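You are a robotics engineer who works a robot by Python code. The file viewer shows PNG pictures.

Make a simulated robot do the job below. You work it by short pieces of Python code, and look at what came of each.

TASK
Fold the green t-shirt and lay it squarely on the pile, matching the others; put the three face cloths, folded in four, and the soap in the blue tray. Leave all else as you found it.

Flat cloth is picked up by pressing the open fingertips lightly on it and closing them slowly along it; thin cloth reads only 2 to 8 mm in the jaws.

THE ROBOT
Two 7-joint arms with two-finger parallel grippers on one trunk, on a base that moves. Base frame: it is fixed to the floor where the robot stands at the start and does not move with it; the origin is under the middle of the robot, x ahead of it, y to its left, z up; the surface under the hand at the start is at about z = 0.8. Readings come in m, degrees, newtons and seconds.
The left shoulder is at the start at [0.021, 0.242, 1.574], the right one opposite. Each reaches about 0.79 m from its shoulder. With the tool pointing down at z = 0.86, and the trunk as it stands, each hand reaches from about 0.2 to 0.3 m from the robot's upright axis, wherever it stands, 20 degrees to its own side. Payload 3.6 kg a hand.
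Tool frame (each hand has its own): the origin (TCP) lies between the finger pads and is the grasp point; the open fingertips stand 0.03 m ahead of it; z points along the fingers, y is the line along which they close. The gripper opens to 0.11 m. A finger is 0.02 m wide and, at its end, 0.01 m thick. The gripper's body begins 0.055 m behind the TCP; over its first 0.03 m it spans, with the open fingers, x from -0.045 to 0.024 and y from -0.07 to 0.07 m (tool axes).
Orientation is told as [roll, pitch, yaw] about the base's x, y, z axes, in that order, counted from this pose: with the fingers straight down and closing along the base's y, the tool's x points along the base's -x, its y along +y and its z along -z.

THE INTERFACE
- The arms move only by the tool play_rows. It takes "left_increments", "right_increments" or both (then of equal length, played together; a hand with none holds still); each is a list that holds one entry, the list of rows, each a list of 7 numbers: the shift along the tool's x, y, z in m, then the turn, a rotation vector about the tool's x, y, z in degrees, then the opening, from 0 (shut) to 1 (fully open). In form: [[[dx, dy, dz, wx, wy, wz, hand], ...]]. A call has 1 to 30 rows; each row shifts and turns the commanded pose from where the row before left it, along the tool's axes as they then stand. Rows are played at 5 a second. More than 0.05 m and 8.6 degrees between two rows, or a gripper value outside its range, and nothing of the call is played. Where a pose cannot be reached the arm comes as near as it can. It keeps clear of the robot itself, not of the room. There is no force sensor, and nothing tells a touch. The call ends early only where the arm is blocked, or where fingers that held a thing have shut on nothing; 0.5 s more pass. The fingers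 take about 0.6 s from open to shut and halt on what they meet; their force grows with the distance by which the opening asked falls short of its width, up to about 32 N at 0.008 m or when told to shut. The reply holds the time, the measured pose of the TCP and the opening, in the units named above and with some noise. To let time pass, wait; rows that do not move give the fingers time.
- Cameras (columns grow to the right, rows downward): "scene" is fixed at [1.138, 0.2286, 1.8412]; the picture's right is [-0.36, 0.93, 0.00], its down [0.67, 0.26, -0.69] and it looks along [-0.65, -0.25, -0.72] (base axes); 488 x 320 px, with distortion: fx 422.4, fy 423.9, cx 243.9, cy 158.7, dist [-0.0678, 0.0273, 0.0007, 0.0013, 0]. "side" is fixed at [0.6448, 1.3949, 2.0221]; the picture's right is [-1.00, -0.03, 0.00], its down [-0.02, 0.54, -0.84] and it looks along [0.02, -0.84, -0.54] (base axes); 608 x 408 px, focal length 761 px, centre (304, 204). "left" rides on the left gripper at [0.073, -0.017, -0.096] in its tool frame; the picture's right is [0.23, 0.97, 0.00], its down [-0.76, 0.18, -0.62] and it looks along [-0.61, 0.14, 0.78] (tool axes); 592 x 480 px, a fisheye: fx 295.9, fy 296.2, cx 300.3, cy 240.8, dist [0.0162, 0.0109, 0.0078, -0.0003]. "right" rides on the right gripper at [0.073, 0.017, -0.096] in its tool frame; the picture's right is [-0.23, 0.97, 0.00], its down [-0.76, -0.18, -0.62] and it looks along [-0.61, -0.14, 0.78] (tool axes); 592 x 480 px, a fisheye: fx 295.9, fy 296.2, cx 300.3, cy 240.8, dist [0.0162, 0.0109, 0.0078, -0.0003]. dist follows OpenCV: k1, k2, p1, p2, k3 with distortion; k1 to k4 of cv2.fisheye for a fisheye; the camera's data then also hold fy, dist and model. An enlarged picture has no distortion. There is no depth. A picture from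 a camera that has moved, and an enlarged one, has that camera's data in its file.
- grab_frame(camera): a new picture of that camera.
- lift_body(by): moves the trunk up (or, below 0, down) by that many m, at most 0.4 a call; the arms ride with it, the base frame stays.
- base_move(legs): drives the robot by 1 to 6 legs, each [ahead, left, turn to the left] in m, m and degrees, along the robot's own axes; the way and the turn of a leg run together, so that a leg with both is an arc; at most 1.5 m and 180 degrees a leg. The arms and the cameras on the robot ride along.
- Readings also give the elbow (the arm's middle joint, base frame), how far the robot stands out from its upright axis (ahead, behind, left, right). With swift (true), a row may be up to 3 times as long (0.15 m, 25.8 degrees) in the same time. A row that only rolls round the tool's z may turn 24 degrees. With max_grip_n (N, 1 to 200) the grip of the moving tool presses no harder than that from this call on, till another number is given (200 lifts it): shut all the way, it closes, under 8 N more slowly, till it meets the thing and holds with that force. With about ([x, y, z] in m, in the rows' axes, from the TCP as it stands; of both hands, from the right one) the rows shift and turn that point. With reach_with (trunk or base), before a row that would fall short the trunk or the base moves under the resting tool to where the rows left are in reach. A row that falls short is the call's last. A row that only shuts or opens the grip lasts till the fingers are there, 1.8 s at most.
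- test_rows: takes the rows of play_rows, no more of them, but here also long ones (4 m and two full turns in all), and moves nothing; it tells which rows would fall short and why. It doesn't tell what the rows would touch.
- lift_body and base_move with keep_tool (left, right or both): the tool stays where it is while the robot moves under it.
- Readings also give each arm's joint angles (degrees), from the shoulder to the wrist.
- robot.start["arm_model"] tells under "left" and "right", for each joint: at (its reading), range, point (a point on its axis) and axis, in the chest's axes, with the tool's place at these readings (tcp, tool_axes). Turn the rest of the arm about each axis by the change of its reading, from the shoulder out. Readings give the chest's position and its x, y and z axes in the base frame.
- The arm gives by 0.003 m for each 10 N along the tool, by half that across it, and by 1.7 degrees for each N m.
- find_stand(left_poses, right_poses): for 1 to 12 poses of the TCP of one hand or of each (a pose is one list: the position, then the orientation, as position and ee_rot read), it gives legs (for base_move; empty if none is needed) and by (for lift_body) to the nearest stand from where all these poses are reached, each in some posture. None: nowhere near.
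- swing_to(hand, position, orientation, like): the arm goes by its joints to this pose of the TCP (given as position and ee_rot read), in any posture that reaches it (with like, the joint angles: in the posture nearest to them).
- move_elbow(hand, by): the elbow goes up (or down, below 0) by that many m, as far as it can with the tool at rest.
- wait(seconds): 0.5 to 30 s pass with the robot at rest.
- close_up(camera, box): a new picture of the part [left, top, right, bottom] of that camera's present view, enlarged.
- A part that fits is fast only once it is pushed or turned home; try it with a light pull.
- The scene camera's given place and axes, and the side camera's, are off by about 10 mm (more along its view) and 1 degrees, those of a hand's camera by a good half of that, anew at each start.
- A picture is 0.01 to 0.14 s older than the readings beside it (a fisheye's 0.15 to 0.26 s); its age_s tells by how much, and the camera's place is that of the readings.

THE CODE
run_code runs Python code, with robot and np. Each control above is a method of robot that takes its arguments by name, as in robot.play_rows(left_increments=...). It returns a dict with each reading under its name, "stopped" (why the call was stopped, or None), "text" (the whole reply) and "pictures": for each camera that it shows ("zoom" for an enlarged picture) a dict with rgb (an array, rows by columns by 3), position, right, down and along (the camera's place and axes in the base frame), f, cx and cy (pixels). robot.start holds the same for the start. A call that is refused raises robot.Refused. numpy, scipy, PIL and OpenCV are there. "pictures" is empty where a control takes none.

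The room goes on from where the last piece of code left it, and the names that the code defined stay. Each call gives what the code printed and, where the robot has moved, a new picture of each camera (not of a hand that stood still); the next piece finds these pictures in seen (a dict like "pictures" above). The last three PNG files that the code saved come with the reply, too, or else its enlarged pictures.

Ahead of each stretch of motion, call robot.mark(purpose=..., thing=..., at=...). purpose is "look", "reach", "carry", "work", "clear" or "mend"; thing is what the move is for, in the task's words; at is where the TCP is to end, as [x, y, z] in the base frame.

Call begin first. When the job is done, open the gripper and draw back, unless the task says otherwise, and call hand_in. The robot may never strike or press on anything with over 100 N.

Request:
begin()

```text
The code runs in /workdir/runs/start0.
t: 0.0
left_position: [0.4381, 0.1966, 1.333]
left_ee_rot: [0.1, -0.5, -0.1]
left_finger_gap: 0.1099
left_joint angles: [65.7, 39.9, -66.6, 102.7, 116.8, -125.2, 101.2]
left_elbow: [0.259, 0.421, 1.4781]
right_position: [0.3314, -0.0985, 1.331]
right_ee_rot: [-0.1, 0.6, -0.2]
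right_finger_gap: 0.1099
right_joint angles: [131.0, 4.7, -146.9, 120.8, 129.1, -36.8, 86.3]
right_elbow: [0.273, -0.251, 1.7601]
trunk travel left (down, up): [-0.687, 0.076]
robot x, y, heading: [-0.0017, 0.0008, 0.1]
stands out: [0.49, 0.28, 0.49, 0.32]
chest position: [0.0012, 0.0002, 1.5732]
chest axes: [[1.0, 0.0, -0.0019], [0.0, 1.0, -0.0001], [0.0019, 0.0001, 1.0]]
at 0 s; pictures: scene, right, left, side
```

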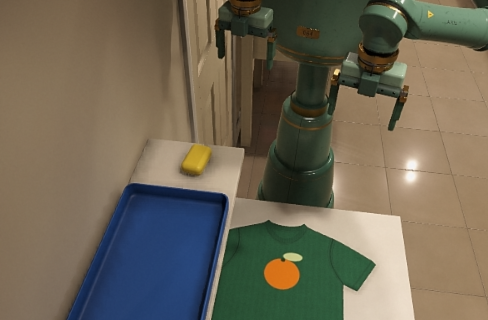

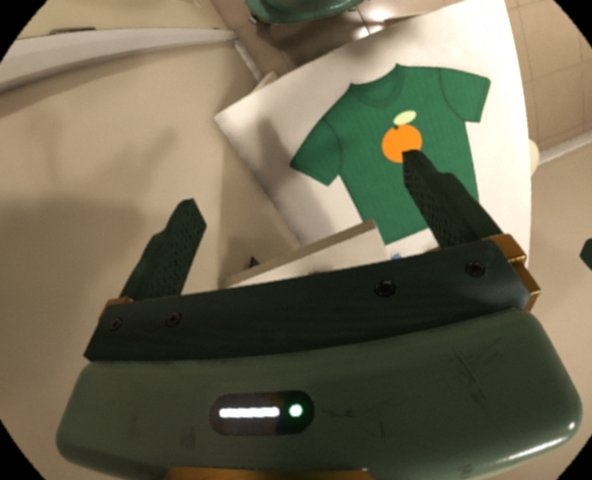

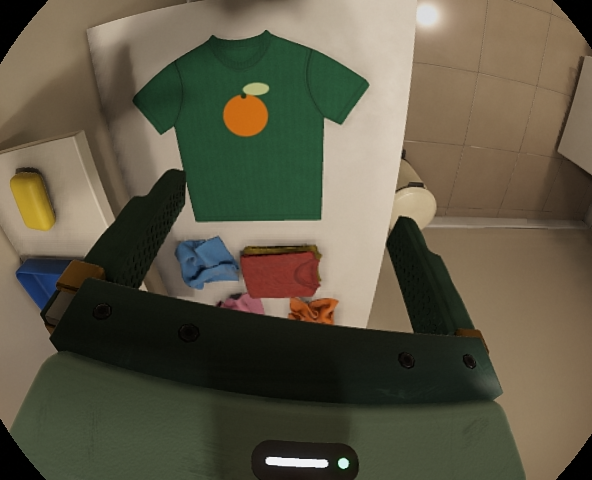

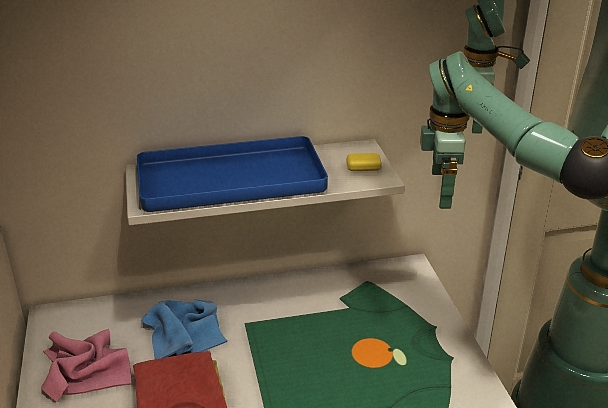

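```python
import numpy as np, cv2
from PIL import Image
print(robot.start.keys())
for k,v in robot.start['pictures'].items():
    print(k,{kk:(vv if kk!='rgb' else vv.shape) for kk,vv in v.items()})
print(robot.start['arm_model'])
print(robot.start['text'])
z1=robot.close_up(camera='left',box=[150,200,370,340])
z2=robot.close_up(camera='side',box=[20,270,280,408])
print({kk:(vv if kk!='rgb' else vv.shape) for kk,vv in z1['pictures']['zoom'].items()})
```

```text
dict_keys(['stopped', 'text', 't', 'left_position', 'left_ee_rot', 'left_finger_gap', 'left_joint angles', 'left_elbow', 'right_position', 'right_ee_rot', 'right_finger_gap', 'right_joint angles', 'right_elbow', 'trunk travel left (down, up)', 'robot x, y, heading', 'stands out', 'chest position', 'chest axes', 'pictures', 'arm_model'])
scene {'position': array([1.138 , 0.2286, 1.8412]), 'right': array([-0.3627,  0.9319,  0.    ]), 'down': array([ 0.6708,  0.2611, -0.6942]), 'along': array([-0.6469, -0.2518, -0.7198]), 'f': 422.4, 'cx': 243.9, 'cy': 158.7, 'fy': 423.9, 'dist': array([-0.0678,  0.0273,  0.0007,  0.0013,  0.    ]), 'model': 'radial', 'age_s': 0.117, 'rgb': (320, 488, 3)}
right {'position': array([ 0.2591, -0.0811,  1.4266]), 'right': array([ 0.2297,  0.9732, -0.003 ]), 'down': array([ 0.7667, -0.1791,  0.6166]), 'along': array([ 0.5996, -0.1438, -0.7873]), 'f': 295.9, 'cx': 300.3, 'cy': 240.8, 'fy': 296.2, 'dist': array([ 0.0162,  0.0109,  0.0078, -0.0003]), 'model': 'fisheye', 'age_s': 0.187, 'rgb': (480, 592, 3)}
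left {'position': array([0.3657, 0.1785, 1.4286]), 'right': array([-2.269e-01,  9.739e-01, -7.000e-04]), 'down': array([0.756 , 0.1766, 0.6303]), 'along': array([ 0.614 ,  0.1425, -0.7764]), 'f': 295.9, 'cx': 300.3, 'cy': 240.8, 'fy': 296.2, 'dist': array([ 0.0162,  0.0109,  0.0078, -0.0003]), 'model': 'fisheye', 'age_s': 0.215, 'rgb': (480, 592, 3)}
side {'position': array([0.6448, 1.3949, 2.0221]), 'right': array([-0.9996, -0.0288,  0.    ]), 'down': array([-0.0155,  0.5366, -0.8437]), 'along': array([ 0.0243, -0.8433, -0.5368]), 'f': 761.3, 'cx': 304.0, 'cy': 204.0, 'age_s': 0.117, 'rgb': (408, 608, 3)}
{'left': {'at': [65.72, 39.87, -66.62, 102.68, 116.78, -125.16, 101.22], 'range': [[-66.0, 170.0], [-23.0, 147.0], [-147.0, 147.0], [2.0, 144.0], [-164.0, 164.0], [-164.0, 164.0], [-172.0, 172.0]], 'point': [[0.0194, 0.1735, 0.0003], [0.0194, 0.2416, 0.0003], [0.0849, 0.3016, -0.0292], [0.2581, 0.421, -0.0946], [0.3312, 0.3585, -0.0856], [0.4348, 0.1963, -0.0492], [0.4353, 0.1963, -0.1042]], 'axis': [[0.0, -1.0, -0.0001], [0.4109, -0.0001, 0.9117], [-0.6997, -0.6411, 0.3153], [-0.1452, -0.3045, -0.9414], [-0.5288, 0.8281, -0.1863], [-0.8543, 0.1691, 0.4916], [-0.0103, -0.0011, 0.9999]], 'slides': [False, False, False, False, False, False, False], 'tcp': [0.4367, 0.1965, -0.2392], 'tool_axes': [[-1.0, 0.0012, -0.0103], [0.0012, 1.0, 0.0011], [0.0103, 0.0011, -0.9999]]}, 'right': {'at': [130.97, 4.7, -146.85, 120.84, 129.07, -36.76, 86.28], 'range': [[-66.0, 170.0], [-23.0, 147.0], [-147.0, 147.0], [2.0, 144.0], [-164.0, 164.0], [-164.0, 164.0], [-172.0, 172.0]], 'point': [[0.0194, -0.1738, 0.0002], [0.0194, -0.2418, 0.0002], [0.0898, -0.2495, 0.0614], [0.2711, -0.2516, 0.1866], [0.3092, -0.1985, 0.1154], [0.3317, -0.0986, -0.0515], [0.3313, -0.0987, -0.1065]], 'axis': [[0.0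, -1.0, -0.0001], [0.656, 0.0001, -0.7548], [0.7522, -0.0821, 0.6538], [-0.3069, 0.8344, 0.4578], [0.115, 0.51, -0.8525], [0.8601, -0.0598, -0.5065], [-0.0075, -0.0014, -1.0]], 'slides': [False, False, False, False, False, False, False], 'tcp': [0.3303, -0.0988, -0.2415], 'tool_axes': [[-1.0, 0.0035, 0.0075], [0.0035, 1.0, -0.0014], [-0.0075, -0.0014, -1.0]]}}
t: 0.0
left_position: [0.4381, 0.1966, 1.333]
left_ee_rot: [0.1, -0.5, -0.1]
left_finger_gap: 0.1099
left_joint angles: [65.7, 39.9, -66.6, 102.7, 116.8, -125.2, 101.2]
left_elbow: [0.259, 0.421, 1.4781]
right_position: [0.3314, -0.0985, 1.331]
right_ee_rot: [-0.1, 0.6, -0.2]
right_finger_gap: 0.1099
right_joint angles: [131.0, 4.7, -146.9, 120.8, 129.1, -36.8, 86.3]
right_elbow: [0.273, -0.251, 1.7601]
trunk travel left (down, up): [-0.687, 0.076]
robot x, y, heading: [-0.0017, 0.0008, 0.1]
stands out: [0.49, 0.28, 0.49, 0.32]
chest position: [0.0012, 0.0002, 1.5732]
chest axes: [[1.0, 0.0, -0.0019], [0.0, 1.0, -0.0001], [0.0019, 0.0001, 1.0]]
{'position': array([0.3657, 0.1785, 1.4286]), 'right': array([-2.269e-01,  9.739e-01, -7.000e-04]), 'down': array([0.756 , 0.1766, 0.6303]), 'along': array([ 0.614 ,  0.1425, -0.7764]), 'f': 717.8, 'cx': 413.2, 'cy': 213.7, 'age_s': 0.215, 'rgb': (592, 592, 3)}
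at 0 s; pictures: 002_zoom.png, 003_zoom.png
```

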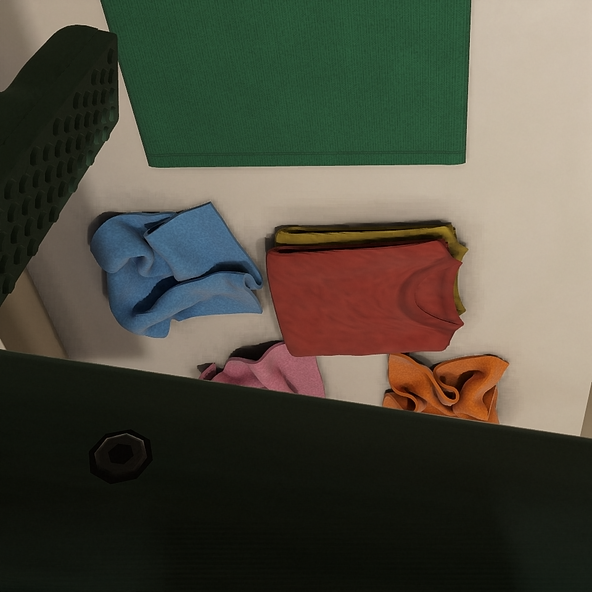

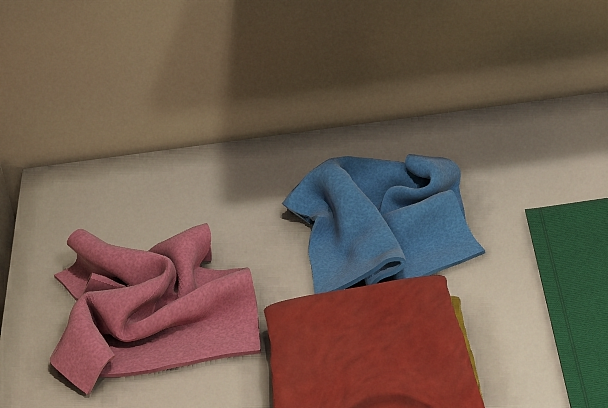

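```python
import os, pickle
def ray(p,u,v):
    f=p['f'];fy=p.get('fy',f)
    K=np.array([[f,0,p['cx']],[0,fy,p['cy']],[0,0,1.]])
    pt=np.array([[[u,v]]],float)
    m=p.get('model')
    if m=='fisheye': xy=cv2.fisheye.undistortPoints(pt,K,np.array(p['dist']))[0,0]
    elif m=='radial': xy=cv2.undistortPoints(pt,K,np.array(p['dist']))[0,0]
    else: xy=np.array([(u-p['cx'])/f,(v-p['cy'])/fy])
    d=xy[0]*np.array(p['right'])+xy[1]*np.array(p['down'])+np.array(p['along'])
    return np.array(p['position']),d/np.linalg.norm(d)
def onz(p,u,v,z):
    o,d=ray(p,u,v); return o+d*(z-o[2])/d[2]
def proj(p,P):
    P=np.atleast_2d(np.array(P,float))-np.array(p['position'])
    c=np.stack([P@np.array(p['right']),P@np.array(p['down']),P@np.array(p['along'])],-1)
    f=p['f'];fy=p.get('fy',f);m=p.get('model')
    if m=='fisheye':
        r=np.hypot(c[:,0],c[:,1]);th=np.arctan2(r,c[:,2]);k=p['dist']
        td=th*(1+k[0]*th**2+k[1]*th**4+k[2]*th**6+k[3]*th**8);s=td/np.maximum(r,1e-9)
        x=c[:,0]*s;y=c[:,1]*s
    else:
        x=c[:,0]/c[:,2];y=c[:,1]/c[:,2]
        if m=='radial':
            k1,k2,p1,p2,k3=p['dist'];r2=x*x+y*y;g=1+k1*r2+k2*r2*r2+k3*r2**3
            x,y=x*g+2*p1*x*y+p2*(r2+2*x*x),y*g+p1*(r2+2*y*y)+2*p2*x*y
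    return np.stack([f*x+p['cx'],fy*y+p['cy']],-1)
def tri(*obs):
    A=np.zeros((3,3));b=np.zeros(3);R=[]
    for p,u,v in obs:
        o,d=ray(p,u,v);M=np.eye(3)-np.outer(d,d);A+=M;b+=M@o;R.append((o,M))
    X=np.linalg.solve(A,b);return X,[round(float(np.linalg.norm(M@(X-o))),4) for o,M in R]
def save(img,name,s=1):
    im=Image.fromarray(np.ascontiguousarray(img).astype(np.uint8))
    if s!=1: im=im.resize((int(im.width*s),int(im.height*s)),Image.LANCZOS)
    im.save(name)
def zoom(cam,box):
    return robot.close_up(camera=cam,box=[int(b) for b in box])['pictures']['zoom']
np.set_printoptions(precision=4,suppress=True)
S0=robot.start['pictures']
zl=zoom('left',[110,10,390,240]); zs=zoom('side',[230,240,490,408]); zc=zoom('scene',[200,180,420,320])
```

```text
at 0 s; pictures: 004_zoom.png, 005_zoom.png, 006_zoom.png
```

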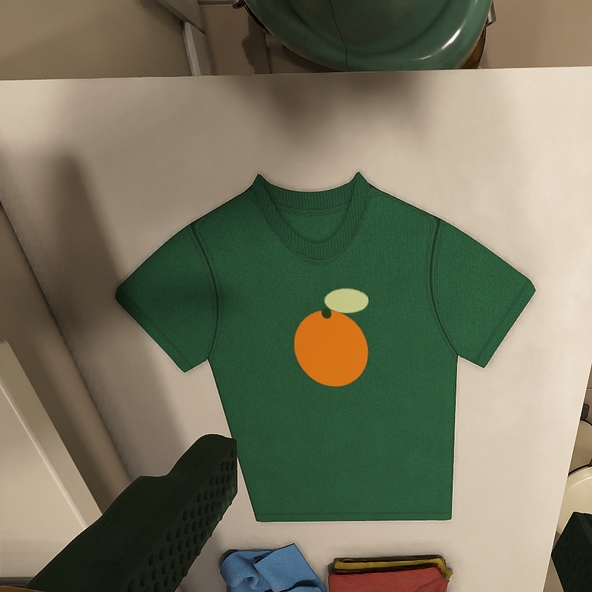

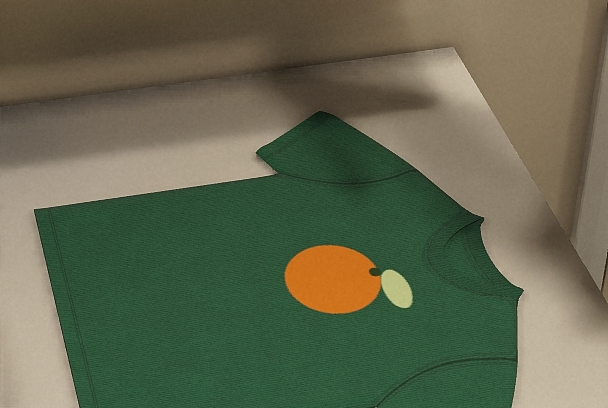

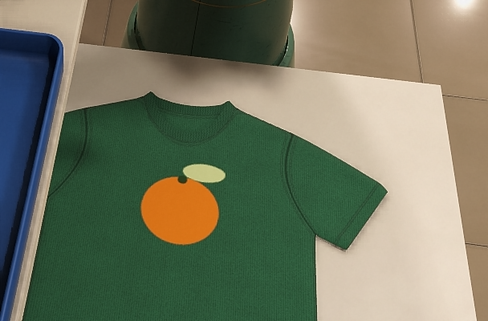

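```python
zr=zoom('right',[270,40,510,260])
pts={'collarR':[(zl,259,174),(zs,484,218),(zc,151,92)],
'collarL':[(zl,359,172),(zs,523,290),(zc,229,101)],
'sleeveR_out':[(zl,115,295),(zs,322,111)],
'sleeveR_in':[(zl,186,372),(zs,256,152)],
'pitR':[(zl,208,358),(zs,277,174)],
'hemR':[(zl,257,521),(zs,34,209)],
'sleeveL_out':[(zl,536,289),(zc,388,191)],
'sleeveL_in':[(zl,484,368),(zc,346,251)],
'pitL':[(zl,457,354),(zc,316,235)],
'stem':[(zl,326,314),(zs,375,272),(zc,182,179)],
'hemL':[(zl,451,520)],
'shL':[(zl,440,218),(zc,293,134),(zs,517,360)],
'shR':[(zl,191,223),(zs,416,170),(zc,86,108)],
}
for k,o in pts.items():
    print(k, tri(*o) if len(o)>1 else '', [onz(*x,0.8)[:2] for x in o])
L0=S0['left'];Sd=S0['side'];Sc=S0['scene'];R0=S0['right']
print('table near right',tri((L0,87,29),(Sd,424,254),(R0,215,116)))
print('table near left',onz(Sc,400,216,.8))
print('table far right',onz(Sd,29,306,.8))
print('table left',onz(L0,416,2,.8),onz(L0,405,150,.8),onz(L0,367,325,.8))
print('shelf near front',tri((L0,82,131),(Sd,404,185),(Sc,244,148)))
print('shelf near back',tri((Sd,376,139),(Sc,149,138)))
print('soap',tri((L0,31,199),(Sd,364,160),(Sc,196,158)))
```

```text
collarR (array([0.3852, 0.011 , 0.7884]), [0.0102, 0.0208, 0.0195]) [array([0.3914, 0.0061]), array([0.3672, 0.0111]), array([0.4128, 0.0262])]
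collarL (array([0.3596, 0.1167, 0.7882]), [0.0088, 0.0214, 0.0201]) [array([0.3653, 0.1112]), array([0.3417, 0.1143]), array([0.3884, 0.1303])]
sleeveR_out (array([ 0.535 , -0.1518,  0.8154]), [0.0114, 0.0114]) [array([ 0.55 , -0.168]), array([ 0.5251, -0.1599])]
sleeveR_in (array([ 0.6079, -0.0746,  0.8204]), [0.0116, 0.0116]) [array([ 0.6275, -0.0909]), array([ 0.5987, -0.0872])]
pitR (array([ 0.5863, -0.0489,  0.8116]), [0.0114, 0.0114]) [array([ 0.6015, -0.0601]), array([ 0.5769, -0.0517])]
hemR (array([0.8334, 0.0183, 0.8197]), [0.0124, 0.0124]) [array([0.8628, 0.005 ]), array([0.8275, 0.0106])]
sleeveL_out (array([0.4274, 0.3538, 0.7656]), [0.0049, 0.0049]) [array([0.4249, 0.34  ]), array([0.4485, 0.3544])]
sleeveL_in (array([0.5353, 0.3174, 0.775 ]), [0.005, 0.005]) [array([0.5292, 0.3073]), array([0.5483, 0.3202])]
pitL (array([0.5263, 0.2769, 0.7727]), [0.0068, 0.0068]) [array([0.5202, 0.2662]), array([0.5408, 0.2822])]
stem (array([0.5046, 0.0958, 0.7935]), [0.0105, 0.022, 0.0182]) [array([0.5116, 0.09  ]), array([0.4837, 0.0934]), array([0.5265, 0.107 ])]
hemL  [array([0.7843, 0.3321])]
shL (array([0.3793, 0.2123, 0.7891]), [0.0072, 0.0212, 0.023]) [array([0.3839, 0.2065]), array([0.4088, 0.2237]), array([0.3598, 0.2067])]
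shR (array([ 0.4471, -0.0627,  0.792 ]), [0.0111, 0.0185, 0.0183]) [array([ 0.4528, -0.0694]), array([ 0.4301, -0.0625]), array([ 0.4698, -0.0473])]
table near right (array([ 0.3732, -0.3006,  0.7875]), [0.0176, 0.0085, 0.0093])
table near left [0.255  0.3961 0.8   ]
table far right [ 1.3656 -0.0363  0.8   ]
table left [0.2269 0.3777 0.8   ] [0.5436 0.4689 0.8   ] [1.2026 0.6306 0.8   ]
shelf near front (array([ 0.4786, -0.0297,  1.1611]), [0.0051, 0.0122, 0.013])
shelf near back (array([ 0.5229, -0.2587,  1.1506]), [0.0106, 0.0106])
soap (array([ 0.5637, -0.1106,  1.1814]), [0.0096, 0.0111, 0.0144])
at 0 s; pictures: 007_zoom.png
```

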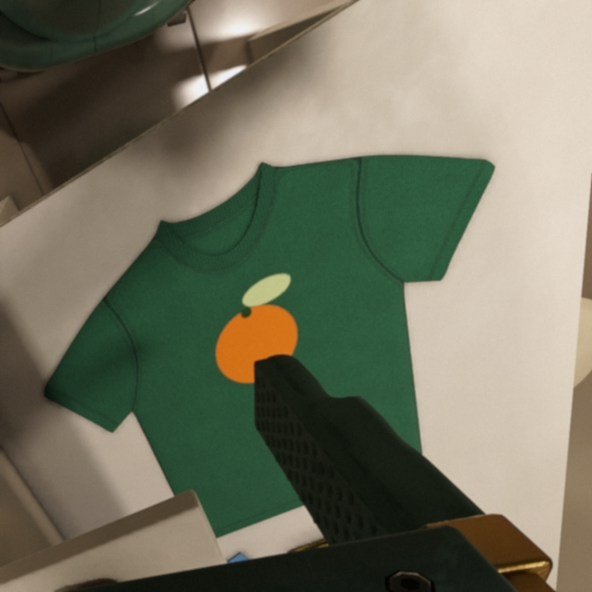

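```python
import time
for n,(u,v) in dict(wallbase1=(440,217),wallbase2=(575,222),cab1=(558,155),cab2=(583,58),cab3=(591,175)).items():
    print(n,onz(L0,u,v,0.0))
for z in (0.25,0.3,0.4): print('bin',onz(L0,415,207,z),onz(L0,436,207,z))
Z1=z1['pictures']['zoom'];Z2=z2['pictures']['zoom']
print('pile',tri((Z1,268,250),(Z2,446,275)),tri((Z1,291,356),(Z2,265,307)))
for u,v in [(267,250),(440,242),(463,262),(463,326),(444,349),(291,356)]: print(onz(Z1,u,v,0.84))
zf=zoom('left',[370,0,592,300]); zt=zoom('side',[110,110,420,240]); zp=zoom('left',[232,232,332,310])
```

```text
wallbase1 [1.1096 1.2493 0.    ]
wallbase2 [0.8086 2.5323 0.    ]
cab1 [0.4302 1.8891 0.    ]
cab2 [-0.1632  1.6953  0.    ]
cab3 [0.4241 2.3433 0.    ]
bin [0.9605 0.8966 0.25  ] [0.9302 1.0086 0.25  ]
bin [0.9352 0.8661 0.3   ] [0.9063 0.9734 0.3   ]
bin [0.8848 0.8052 0.4   ] [0.8584 0.9029 0.4   ]
pile (array([0.8944, 0.1489, 0.8499]), [0.0116, 0.0116]) (array([1.0566, 0.1953, 0.8524]), [0.0137, 0.0137])
[0.918  0.1414 0.84  ]
[0.8633 0.324  0.84  ]
[0.8862 0.3565 0.84  ]
[0.9879 0.3849 0.84  ]
[1.0341 0.3732 0.84  ]
[1.0909 0.1891 0.84  ]
at 0 s; pictures: 008_zoom.png, 009_zoom.png, 010_zoom.png
```

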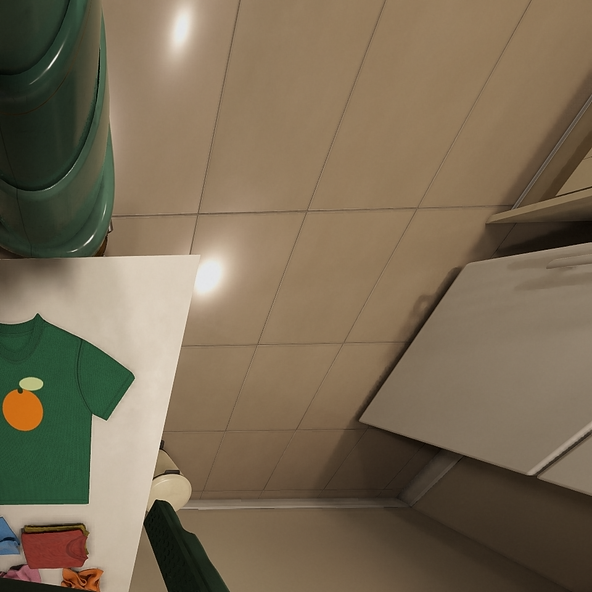

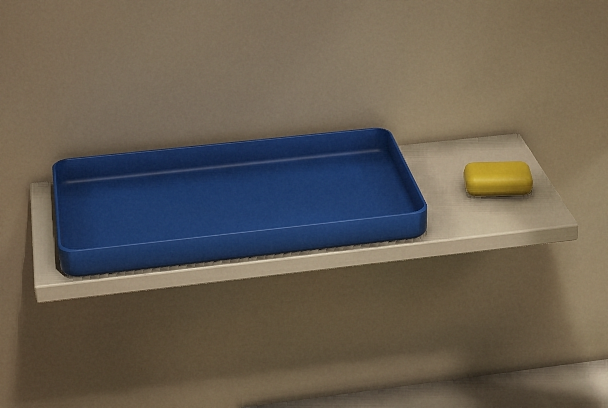

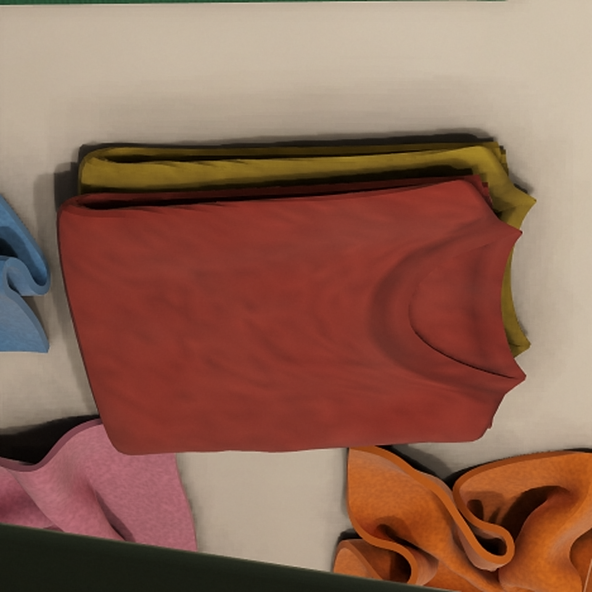

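```python
zg1=zoom('side',[400,90,520,220]); zg2=zoom('scene',[320,40,430,140]); zg3=zoom('scene',[195,0,305,80])
from scipy.spatial.transform import Rotation as Rot
R_DOWN=np.diag([-1.,1,-1])
def Rm(rpy): return Rot.from_euler('xyz',rpy,degrees=True).as_matrix()@R_DOWN
def rpy(R): return Rot.from_matrix(R@R_DOWN.T).as_euler('xyz',degrees=True)
st=robot.start
for h in ('left','right'):
    R=Rm(st[h+'_ee_rot']);p=np.array(st[h+'_position'])
    tips=[p+R@np.array([0,s*0.06,0.03]) for s in (1,-1)]
    print(h,tips,[proj(z,tips) for z in (zg1,zg2,zg3)], proj(S0[h],tips))
    c=S0[h];print(R.T@(c['position']-p),R.T@c['right'],R.T@c['down'],R.T@c['along'])
```

```text
left [array([0.4385, 0.2567, 1.3031]), array([0.4383, 0.1367, 1.3029])] [array([[240.3657, 356.0705],
       [216.5134, 249.8022]]), array([[273.3666, 238.2777],
       [ 84.7708, 194.8569]]), array([[780.5749, 454.3748],
       [544.8337, 400.0996]])] [[410.3348 221.8181]
 [184.1321 176.1401]]
[ 0.0715 -0.0181 -0.0963] [0.2286 0.9735 0.0004] [-0.7612  0.179  -0.6234] [-0.607   0.1422  0.782 ]
right [array([ 0.3313, -0.0386,  1.3009]), array([ 0.3309, -0.1586,  1.3011])] [array([[347.93  , 123.3481],
       [321.4876,  46.0632]]), array([[-115.5634,   58.1403],
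       [-265.1488,   25.7923]]), array([[294.4197, 229.2064],
       [107.4407, 188.772 ]])] [[418.986  180.1884]
 [192.0386 225.1008]]
[ 0.0734  0.017  -0.0949] [-0.2263  0.974  -0.0011] [-0.7608 -0.1775 -0.6243] [-0.6083 -0.1403  0.7812]
at 0 s; pictures: 011_zoom.png, 012_zoom.png, 013_zoom.png
```

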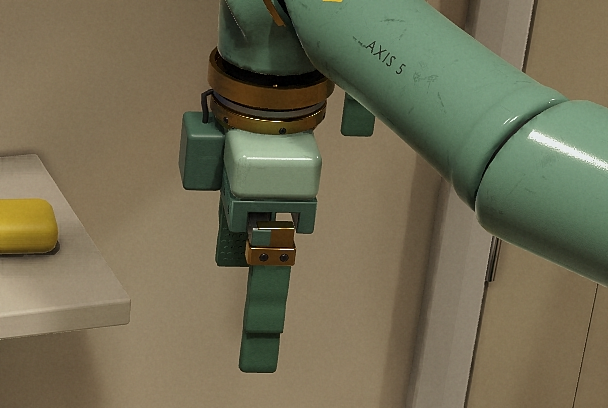

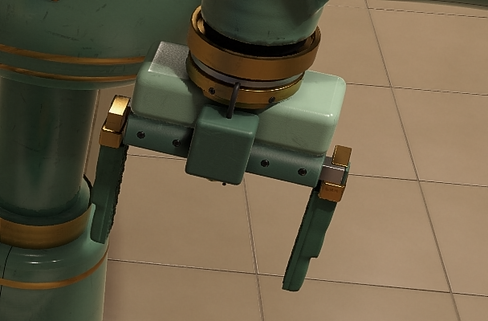

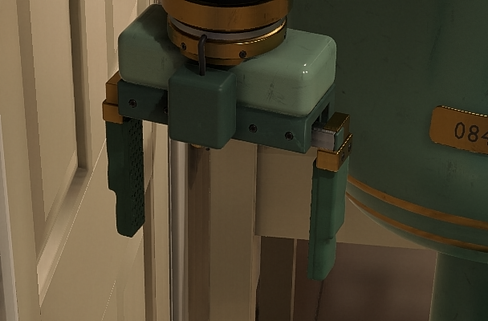

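```python
za=zoom('left',[140,150,220,230]); zb=zoom('left',[365,195,445,275]); zc2=zoom('right',[150,180,230,260]); zd=zoom('right',[375,130,455,210])
def draw(p,P,col=(255,0,0),img=None,r=2):
    img=np.ascontiguousarray(p['rgb'].copy()) if img is None else img
    for u,v in proj(p,P):
        if abs(u)<5000 and abs(v)<5000: cv2.circle(img,(int(round(u)),int(round(v))),r,col,-1)
    return img
ims=[]
for z,h in ((za,'left'),(zb,'left'),(zc2,'right'),(zd,'right')):
    R=Rm(st[h+'_ee_rot']);p=np.array(st[h+'_position'])
    P=[p+R@np.array([x,s*y,0.03]) for s in (1,-1) for x in (-.01,.01) for y in (.055,.065)]
    im=draw(z,P); ims.append(np.clip((im/255.)**0.6*255,0,255))
save(np.vstack([np.hstack(ims[:2]),np.hstack(ims[2:])]),'tips.png')
```

```text
at 0 s; pictures: tips.png
```

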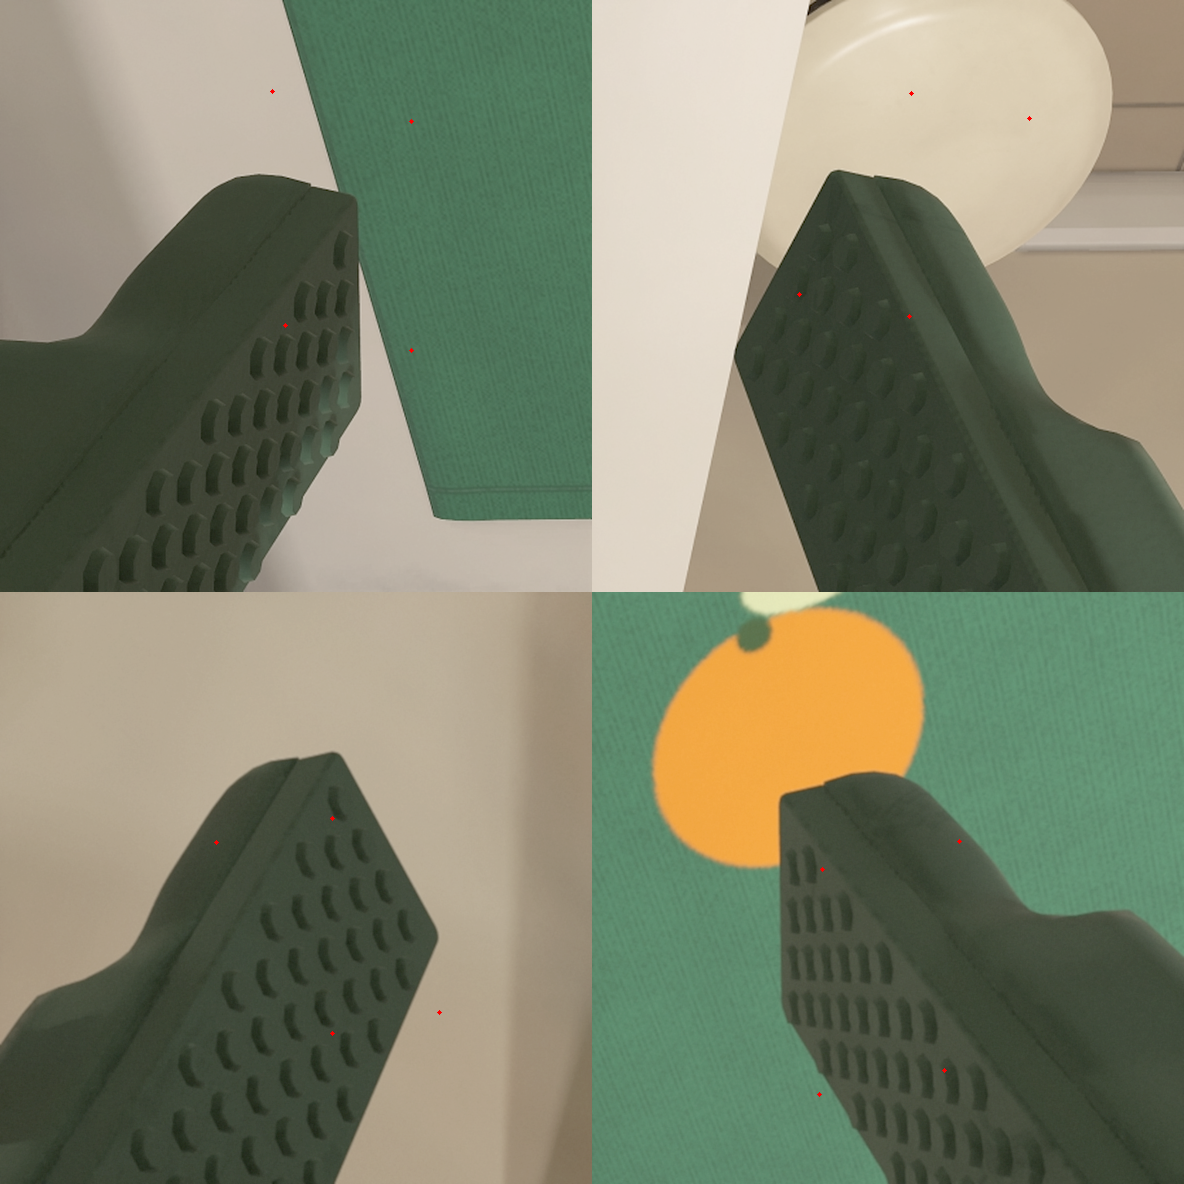

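```python
from scipy.optimize import least_squares
CAMS=['scene','side','left','right']
CAL={c:np.zeros(6) for c in CAMS}
def corr(p,cam,c=None):
    c=CAL[cam] if c is None else c
    M=np.stack([p['right'],p['down'],p['along']],1)
    M2=M@Rot.from_rotvec(c[3:]).as_matrix()
    q=dict(p);q['position']=np.array(p['position'])+M@c[:3];q['right'],q['down'],q['along']=M2[:,0],M2[:,1],M2[:,2]
    return q
MOUNT={}
for h,sg in (('left',1),('right',-1)):
    r_=np.array([sg*0.2275,0.9738,0]);a_=np.array([-0.6077,sg*0.1413,0.7816]);a_-=r_*(a_@r_)/(r_@r_);r_/=np.linalg.norm(r_);a_/=np.linalg.norm(a_)
    MOUNT[h]=dict(position=np.array([0.073,-sg*0.017,-0.096]),right=r_,along=a_,down=np.cross(a_,r_))
def intool(p,h):
    q=dict(p);q.update(MOUNT[h]);return q
OBS=[] # cam,pic,u,v,id,sigma_px
KNOWN={} # id->(xyz,sigma)
TABLEPTS=set()
def add(id,*obs,table=False,s=1.5):
    for cam,p,u,v in obs: OBS.append((cam,p,u,v,id,s))
    if table: TABLEPTS.add(id)
nm={id(zl):'left',id(zs):'side',id(zc):'scene'}
for k,o in pts.items():
    add(k,*[(nm[id(p)],p,u,v) for p,u,v in o],table=True)
for k,(u,v) in dict(collarR=(162,221),collarL=(262,162),sleeveR_out=(44,393),sleeveR_in=(112,432),pitR=(132,411),sleeveL_out=(494,163),sleeveL_in=(443,280),pitL=(404,282),stem=(246,312),shL=(360,157),shR=(105,299)).items():
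    add(k,('right',zr,u,v),table=True)
add('tNR',('left',L0,87,29),('side',zs,454,47),('right',R0,215,116),table=True)
add('tNL',('left',zf,200,254),('scene',zc,441,85),table=True)
add('tFR',('side',Z2,23,168),table=True)
add('shelfNF',('left',L0,82,131),('side',zt,578,225),('scene',Sc,244,148))
add('shelfNB',('side',zt,519,134),('scene',Sc,149,138))
add('blueC',('left',Z1,211,202),('side',Z2,485,252))
FING=[('left',za,357,196,1,-1),('left',za,362,405,-1,-1),('left',zb,242,168,1,1),('left',zb,141,355,-1,1),
('right',zc2,339,158,1,-1),('right',zc2,439,345,-1,-1),('right',zd,187,204,1,1),('right',zd,190,416,-1,1)]
def tp(h,v,st=st): return np.array(st[h+'_position'])+Rm(st[h+'_ee_rot'])@np.array(v)
for i,(cam,p,u,v,h,x) in enumerate([('side',zg1,258.5,372,'left',(0,.063,.03)),('side',zg1,357,135,'right',(0,.063,.03)),('scene',zg2,291,290,'left',(-.009,.06,.03)),('scene',zg2,99,242,'left',(-.009,-.06,.03)),('scene',zg3,317,279,'right',(-.009,.06,.03)),('scene',zg3,127,235,'right',(-.009,-.06,.03))]):
    add('g%d'%i,(cam,p,u,v),s=3);KNOWN['g%d'%i]=(tp(h,x),0.003)
PT={};ZT=0.8;ZPRIOR=(0.8,0.02)
def BA(verbose=True):
    global ZT
    ids=sorted({o[4] for o in OBS});ix={k:i for i,k in enumerate(ids)}
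    X0=[]
    for k in ids:
        o=[(corr(p,c),u,v) for c,p,u,v,i,s in OBS if i==k]
        X0.append(KNOWN[k][0] if k in KNOWN else onz(*o[0],ZT) if k in TABLEPTS else tri(*o)[0])
    x0=np.concatenate([CAL[c] for c in CAMS]+[[ZT,0.009,0.03]]+X0)
    def res(x,det=False):
        C={c:x[6*i:6*i+6] for i,c in enumerate(CAMS)};zt_,w,tz=x[24:27];X=x[27:].reshape(-1,3);r=[]
        for c,p,u,v,k,s in OBS: r.append((proj(corr(p,c,C[c]),X[ix[k]])[0]-[u,v])/s)
        for h,p,u,v,sx,sy in FING: r.append((proj(corr(intool(p,h),h,C[h]),[sx*w,sy*.055,tz])[0]-[u,v])/4)
        if det: return r
        for c in CAMS:
            sg=np.array([.007,.007,.015]+[np.radians(.8)]*3) if c in('scene','side') else np.array([.004,.004,.007]+[np.radians(.5)]*3)
            r.append(C[c]/sg)
        for k,(P,s) in KNOWN.items(): r.append((X[ix[k]]-P)/s)
        for k in TABLEPTS: r.append([(X[ix[k]][2]-zt_)/.0015])
        r.append([(zt_-ZPRIOR[0])/ZPRIOR[1],(w-.009)/.001,(tz-.03)/.001])
        return np.concatenate(r)
    s=least_squares(res,x0,loss='soft_l1',f_scale=2,x_scale=0.01);x=s.x
    for i,c in enumerate(CAMS): CAL[c]=x[6*i:6*i+6]
    ZT=x[24]
    for k in ids: PT[k]=x[27+3*ix[k]:30+3*ix[k]]
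    sd=np.sqrt(np.diag(np.linalg.inv(s.jac.T@s.jac)))
    print('cost',s.cost,'ZT',ZT,'+-',sd[24],x[25:27])
    for c in CAMS: print(c,CAL[c][:3],np.degrees(CAL[c][3:]))
    r=res(x,True)
    for o,e in zip(OBS,r):
        if np.linalg.norm(e)>2: print('  big',o[0],o[4],e*o[5])
    if verbose: print('fing',np.array(r[len(OBS):]).ravel()*4)
BA()
for k,v in PT.items(): print(k,v)
```

```text
cost 25.258252338250294 ZT 0.8013469109270865 +- 0.004233562701042407 [0.0095 0.0297]
scene [-0.0002 -0.001   0.0064] [ 1.3218 -0.5092 -1.3828]
side [-0.0039  0.0008 -0.0075] [ 0.1673 -0.1892 -0.0659]
left [ 0.0033 -0.0004 -0.0015] [ 1.353   0.1571 -0.2203]
right [ 0.0001  0.0039 -0.0044] [-0.8982  0.4081  0.8113]
  big left shelfNF [-3.8526  0.7192]
fing [ 1.7089 -0.879  -0.9178  1.7242 -0.9334 -0.2133  1.0324 -0.0907 -0.9058
  2.2841  1.1566 -1.5374  0.6485 -0.4693 -1.1094 -0.7165]
blueC [0.8713 0.0748 0.8027]
collarL [0.3493 0.11   0.8009]
collarR [0.376  0.0058 0.8011]
g0 [0.4364 0.2615 1.3008]
g1 [ 0.3328 -0.0353  1.2998]
g2 [0.4476 0.2571 1.303 ]
g3 [0.4476 0.1368 1.3025]
g4 [ 0.3398 -0.0371  1.3008]
g5 [ 0.34   -0.1583  1.3006]
hemL [0.7603 0.3309 0.8013]
hemR [0.838  0.0088 0.8018]
pitL [0.5025 0.2666 0.8012]
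pitR [ 0.5857 -0.058   0.8007]
shL [0.3678 0.2047 0.8015]
shR [ 0.4381 -0.0679  0.8015]
shelfNB [ 0.5298 -0.2616  1.1644]
shelfNF [ 0.4744 -0.0338  1.1668]
sleeveL_in [0.51   0.3071 0.8021]
sleeveL_out [0.4064 0.3378 0.8009]
sleeveR_in [ 0.6092 -0.0891  0.802 ]
sleeveR_out [ 0.5341 -0.1655  0.8013]
stem [0.493  0.0906 0.8018]
tFR [ 1.378  -0.0411  0.8013]
tNL [0.2042 0.3775 0.8011]
tNR [ 0.3755 -0.2926  0.801 ]
at 0 s; pictures: none, as the robot has not moved
```

```python
TH=14.15;A_=np.array([np.cos(np.radians(TH)),np.sin(np.radians(TH)),0]);B_=np.array([-A_[1],A_[0],0]);O_=np.array([0.2042,0.3775,0]);Z_=np.array([0,0,1.])
RT=np.stack([A_,B_,Z_],1)
def W(s,t,z): return O_+s*A_+t*B_+z*Z_
def T(P): return (np.array(P)-O_)@RT
for k,v in PT.items(): print(k,T(v))
def ortho(p,cam,s0,s1,t0,t1,z,ppm=1000,grid=0.05,name=None,gam=1.0):
    # seen from the table's left side: s grows to the LEFT, t grows DOWN
    q=corr(p,cam);w=int((s1-s0)*ppm);h=int((t1-t0)*ppm)
    ss,tt=np.meshgrid(s1-(np.arange(w)+.5)/ppm,t0+(np.arange(h)+.5)/ppm)
    P=O_+ss.reshape(-1,1)*A_+tt.reshape(-1,1)*B_+z*Z_
    uv=proj(q,P).astype(np.float32)
    im=cv2.remap(p['rgb'],uv[:,0].reshape(h,w),uv[:,1].reshape(h,w),cv2.INTER_CUBIC)
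    if gam!=1: im=(np.clip(im/255.,0,1)**gam*255).astype(np.uint8)
    if grid:
        ov=im.copy()
        for s in np.arange(np.ceil(s0/grid)*grid,s1,grid):
            x=int((s1-s)*ppm);cv2.line(ov,(x,0),(x,h),(255,255,255),1);cv2.putText(im,'%.2f'%s,(x+2,12),0,0.38,(255,255,0),1);cv2.putText(ov,'%.2f'%s,(x+2,12),0,0.38,(255,255,0),1)
        for t in np.arange(np.ceil(t0/grid)*grid,t1,grid):
            y=int((t-t0)*ppm);cv2.line(ov,(0,y),(w,y),(255,255,255),1);cv2.putText(im,'%.2f'%t,(2,y-2),0,0.38,(255,255,0),1);cv2.putText(ov,'%.2f'%t,(2,y-2),0,0.38,(255,255,0),1)
        im=cv2.addWeighted(im,0.72,ov,0.28,0)
    if name: save(im,name)
    return im
ortho(L0,'left',-0.05,1.1,-0.75,0.05,ZT,name='o1.png')
ortho(Sd,'side',-0.05,1.1,-0.75,-0.2,ZT,name='o2.png')
cz=lambda p,cam,u,v,z:T(onz(corr(p,cam),u,v,z))
print('pile',[ (T(X),e) for X,e in (tri((corr(zp,'left'),60,208),(corr(Z2,'side'),446,275)),tri((corr(zp,'left'),122,453),(corr(Z2,'side'),265,307)))])
for z in (0.25,0.3,0.4): print('bin',cz(L0,'left',415,207,z),cz(L0,'left',436,207,z))
print('pedal',cz(zf,'left',163,443,0.02),cz(zf,'left',172,474,0.0))
print('wall',cz(zf,'left',250,499,0),'cab',cz(zf,'left',360,421,0),cz(zf,'left',467,263,0))
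print('shelf',[cz(zt,'side',u,v,1.166) for u,v in [(578,225),(35,287),(31,183),(519,134)]])
print('tray',[cz(zt,'side',u,v,1.21) for u,v in [(427,208),(60,252),(52,162),(386,127)]])
```

```text
blueC [ 0.5729 -0.4566  0.8027]
collarL [ 0.0753 -0.2948  0.8009]
collarR [ 0.0758 -0.4024  0.8011]
g0 [ 0.1968 -0.1693  1.3008]
g1 [ 0.0238 -0.4318  1.2998]
g2 [ 0.2066 -0.1763  1.303 ]
g3 [ 0.1772 -0.2929  1.3025]
g4 [ 0.0302 -0.4352  1.3008]
g5 [ 0.0007 -0.5527  1.3006]
hemL [ 0.5279 -0.1812  0.8013]
hemR [ 0.5244 -0.5125  0.8018]
pitL [ 0.2621 -0.1804  0.8012]
pitR [ 0.2635 -0.5156  0.8007]
shL [ 0.1164 -0.2075  0.8015]
shR [ 0.118  -0.4891  0.8015]
shelfNB [ 0.1594 -0.6993  1.1644]
shelfNF [ 0.1615 -0.4649  1.1668]
sleeveL_in [ 0.2793 -0.143   0.8021]
sleeveL_out [ 0.1864 -0.0879  0.8009]
sleeveR_in [ 0.2787 -0.5514  0.802 ]
sleeveR_out [ 0.1871 -0.6072  0.8013]
stem [ 0.2099 -0.3487  0.8018]
tFR [ 1.0358 -0.6928  0.8013]
tNL [0.     0.     0.8011]
tNR [ 0.0023 -0.6916  0.801 ]
pile [(array([ 0.6167, -0.3957,  0.8366]), [0.0001, 0.0001]), (array([ 0.7866, -0.3875,  0.8366]), [0.0011, 0.0011])]
bin [0.8185 0.3178 0.25  ] [0.8161 0.4323 0.25  ]
bin [0.7884 0.2946 0.3   ] [0.786  0.4042 0.3   ]
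bin [0.728  0.2483 0.4   ] [0.7259 0.3482 0.4   ]
pedal [0.6267 0.3038 0.02  ] [0.8389 0.4141 0.    ]
wall [1.038  1.0027 0.    ] cab [0.5223 1.3953 0.    ] [-0.0971  1.3896  0.    ]
shelf [array([ 0.1602, -0.4699,  1.166 ]), array([ 0.7569, -0.4715,  1.166 ]), array([ 0.7566, -0.6991,  1.166 ]), array([ 0.1609, -0.6956,  1.166 ])]
tray [array([ 0.3349, -0.4698,  1.21  ]), array([ 0.7264, -0.4635,  1.21  ]), array([ 0.7284, -0.6628,  1.21  ]), array([ 0.337, -0.666,  1.21 ])]
at 0 s; pictures: o1.png, o2.png
```

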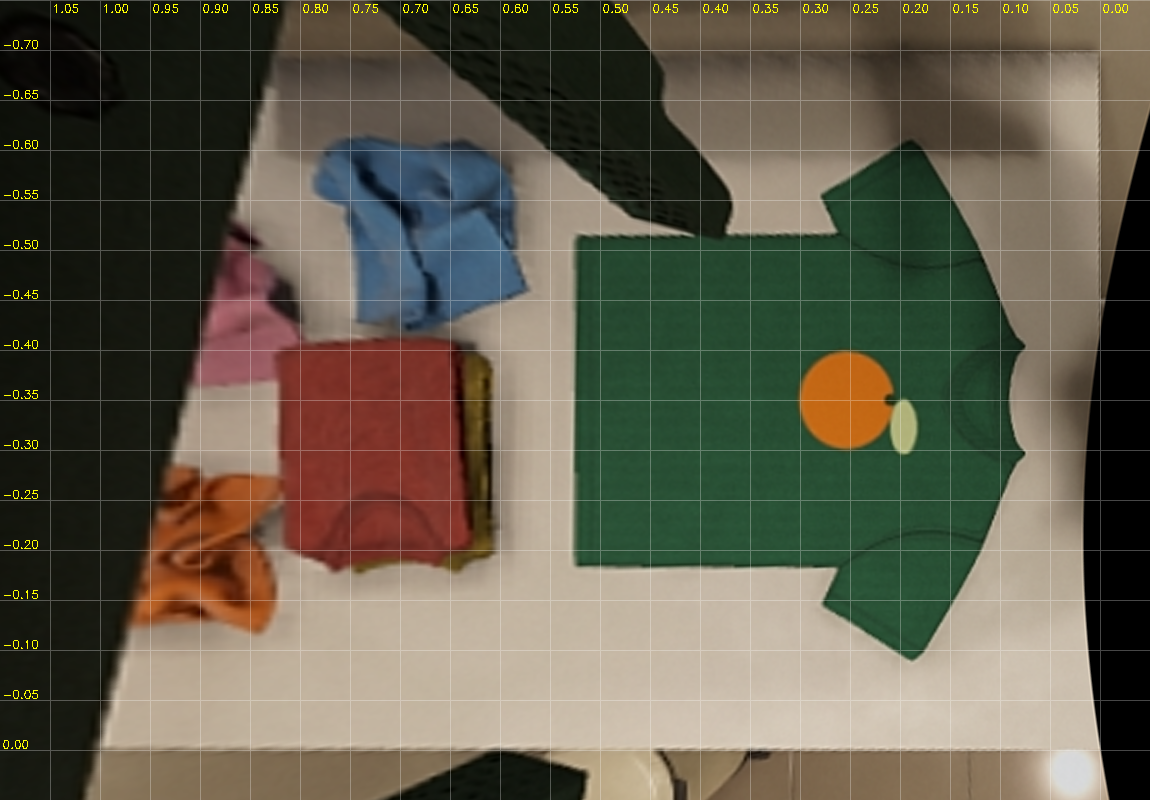

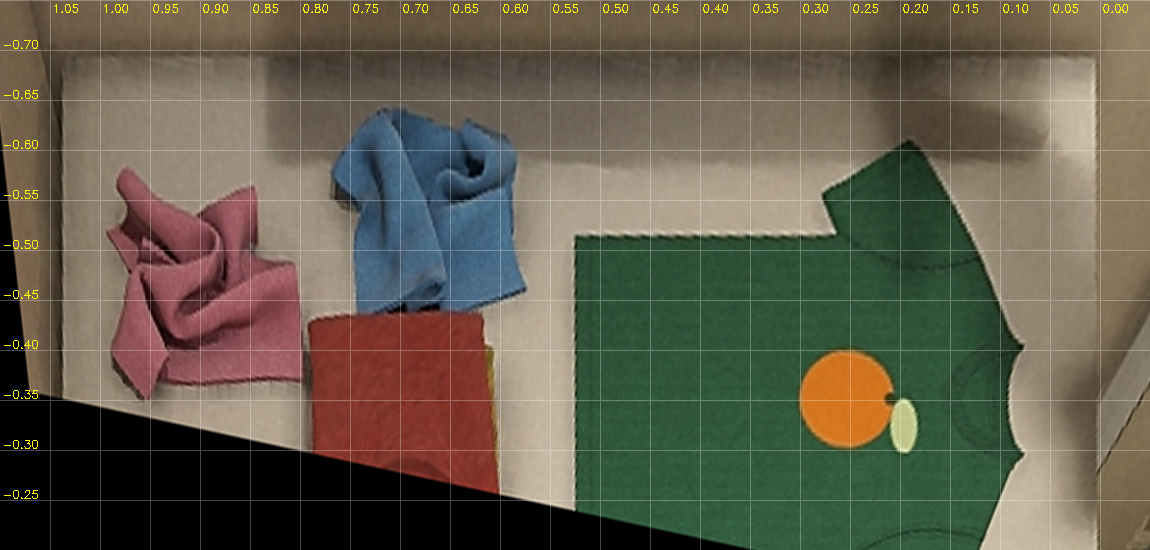

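```python
for x in (0.5,0.6,0.7,0.8,0.9,1.0,1.2,1.5):
    r=robot.find_stand(left_poses=[[x,0.2,0.83,0,0,0]],right_poses=[[x,-0.2,0.83,0,0,0]])
    print(x,{k:v for k,v in r.items() if k!='pictures'} if r else r)
```

```text
0.5 {'stopped': None, 'text': 'legs: []\nby: -0.4', 'legs': [], 'by': -0.4}
0.6 {'stopped': None, 'text': 'legs: [[0.075, 0.0, 0.0]]\nby: -0.4', 'legs': [[0.075, 0.0, 0.0]], 'by': -0.4}
0.7 {'stopped': None, 'text': 'legs: [[0.15, 0.0, 0.0]]\nby: -0.4', 'legs': [[0.15, 0.0, 0.0]], 'by': -0.4}
0.8 {'stopped': None, 'text': 'legs: None\nby: None', 'legs': None, 'by': None}
0.9 {'stopped': None, 'text': 'legs: None\nby: None', 'legs': None, 'by': None}
1.0 {'stopped': None, 'text': 'legs: None\nby: None', 'legs': None, 'by': None}
1.2 {'stopped': None, 'text': 'legs: None\nby: None', 'legs': None, 'by': None}
1.5 {'stopped': None, 'text': 'legs: None\nby: None', 'legs': None, 'by': None}
at 0 s; pictures: scene, side
```

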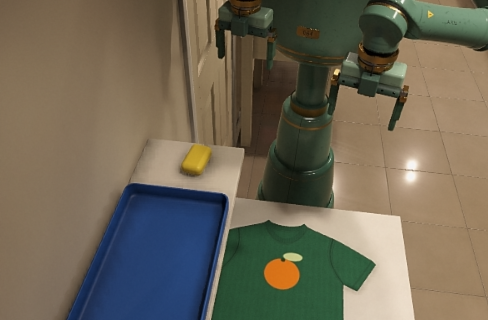

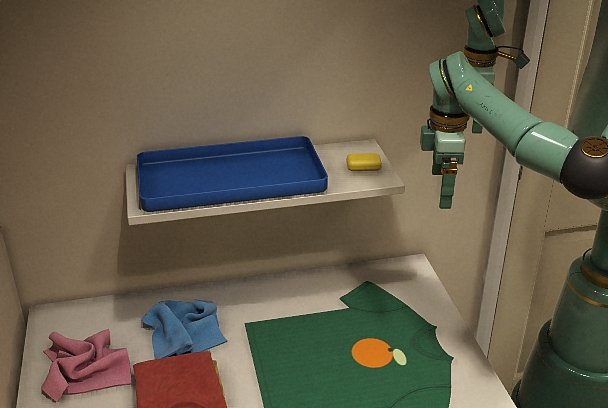

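```python
q1=zoom('scene',[170,0,440,230]); q2=zoom('side',[400,130,608,408]); q3=zoom('right',[200,0,480,130])
for q,n in ((q1,'a.png'),(q2,'b.png'),(q3,'c.png')):
    save((q['rgb']/255.)**0.6*255,n,1.6)
```

```text
at 0 s; pictures: a.png, b.png, c.png
```

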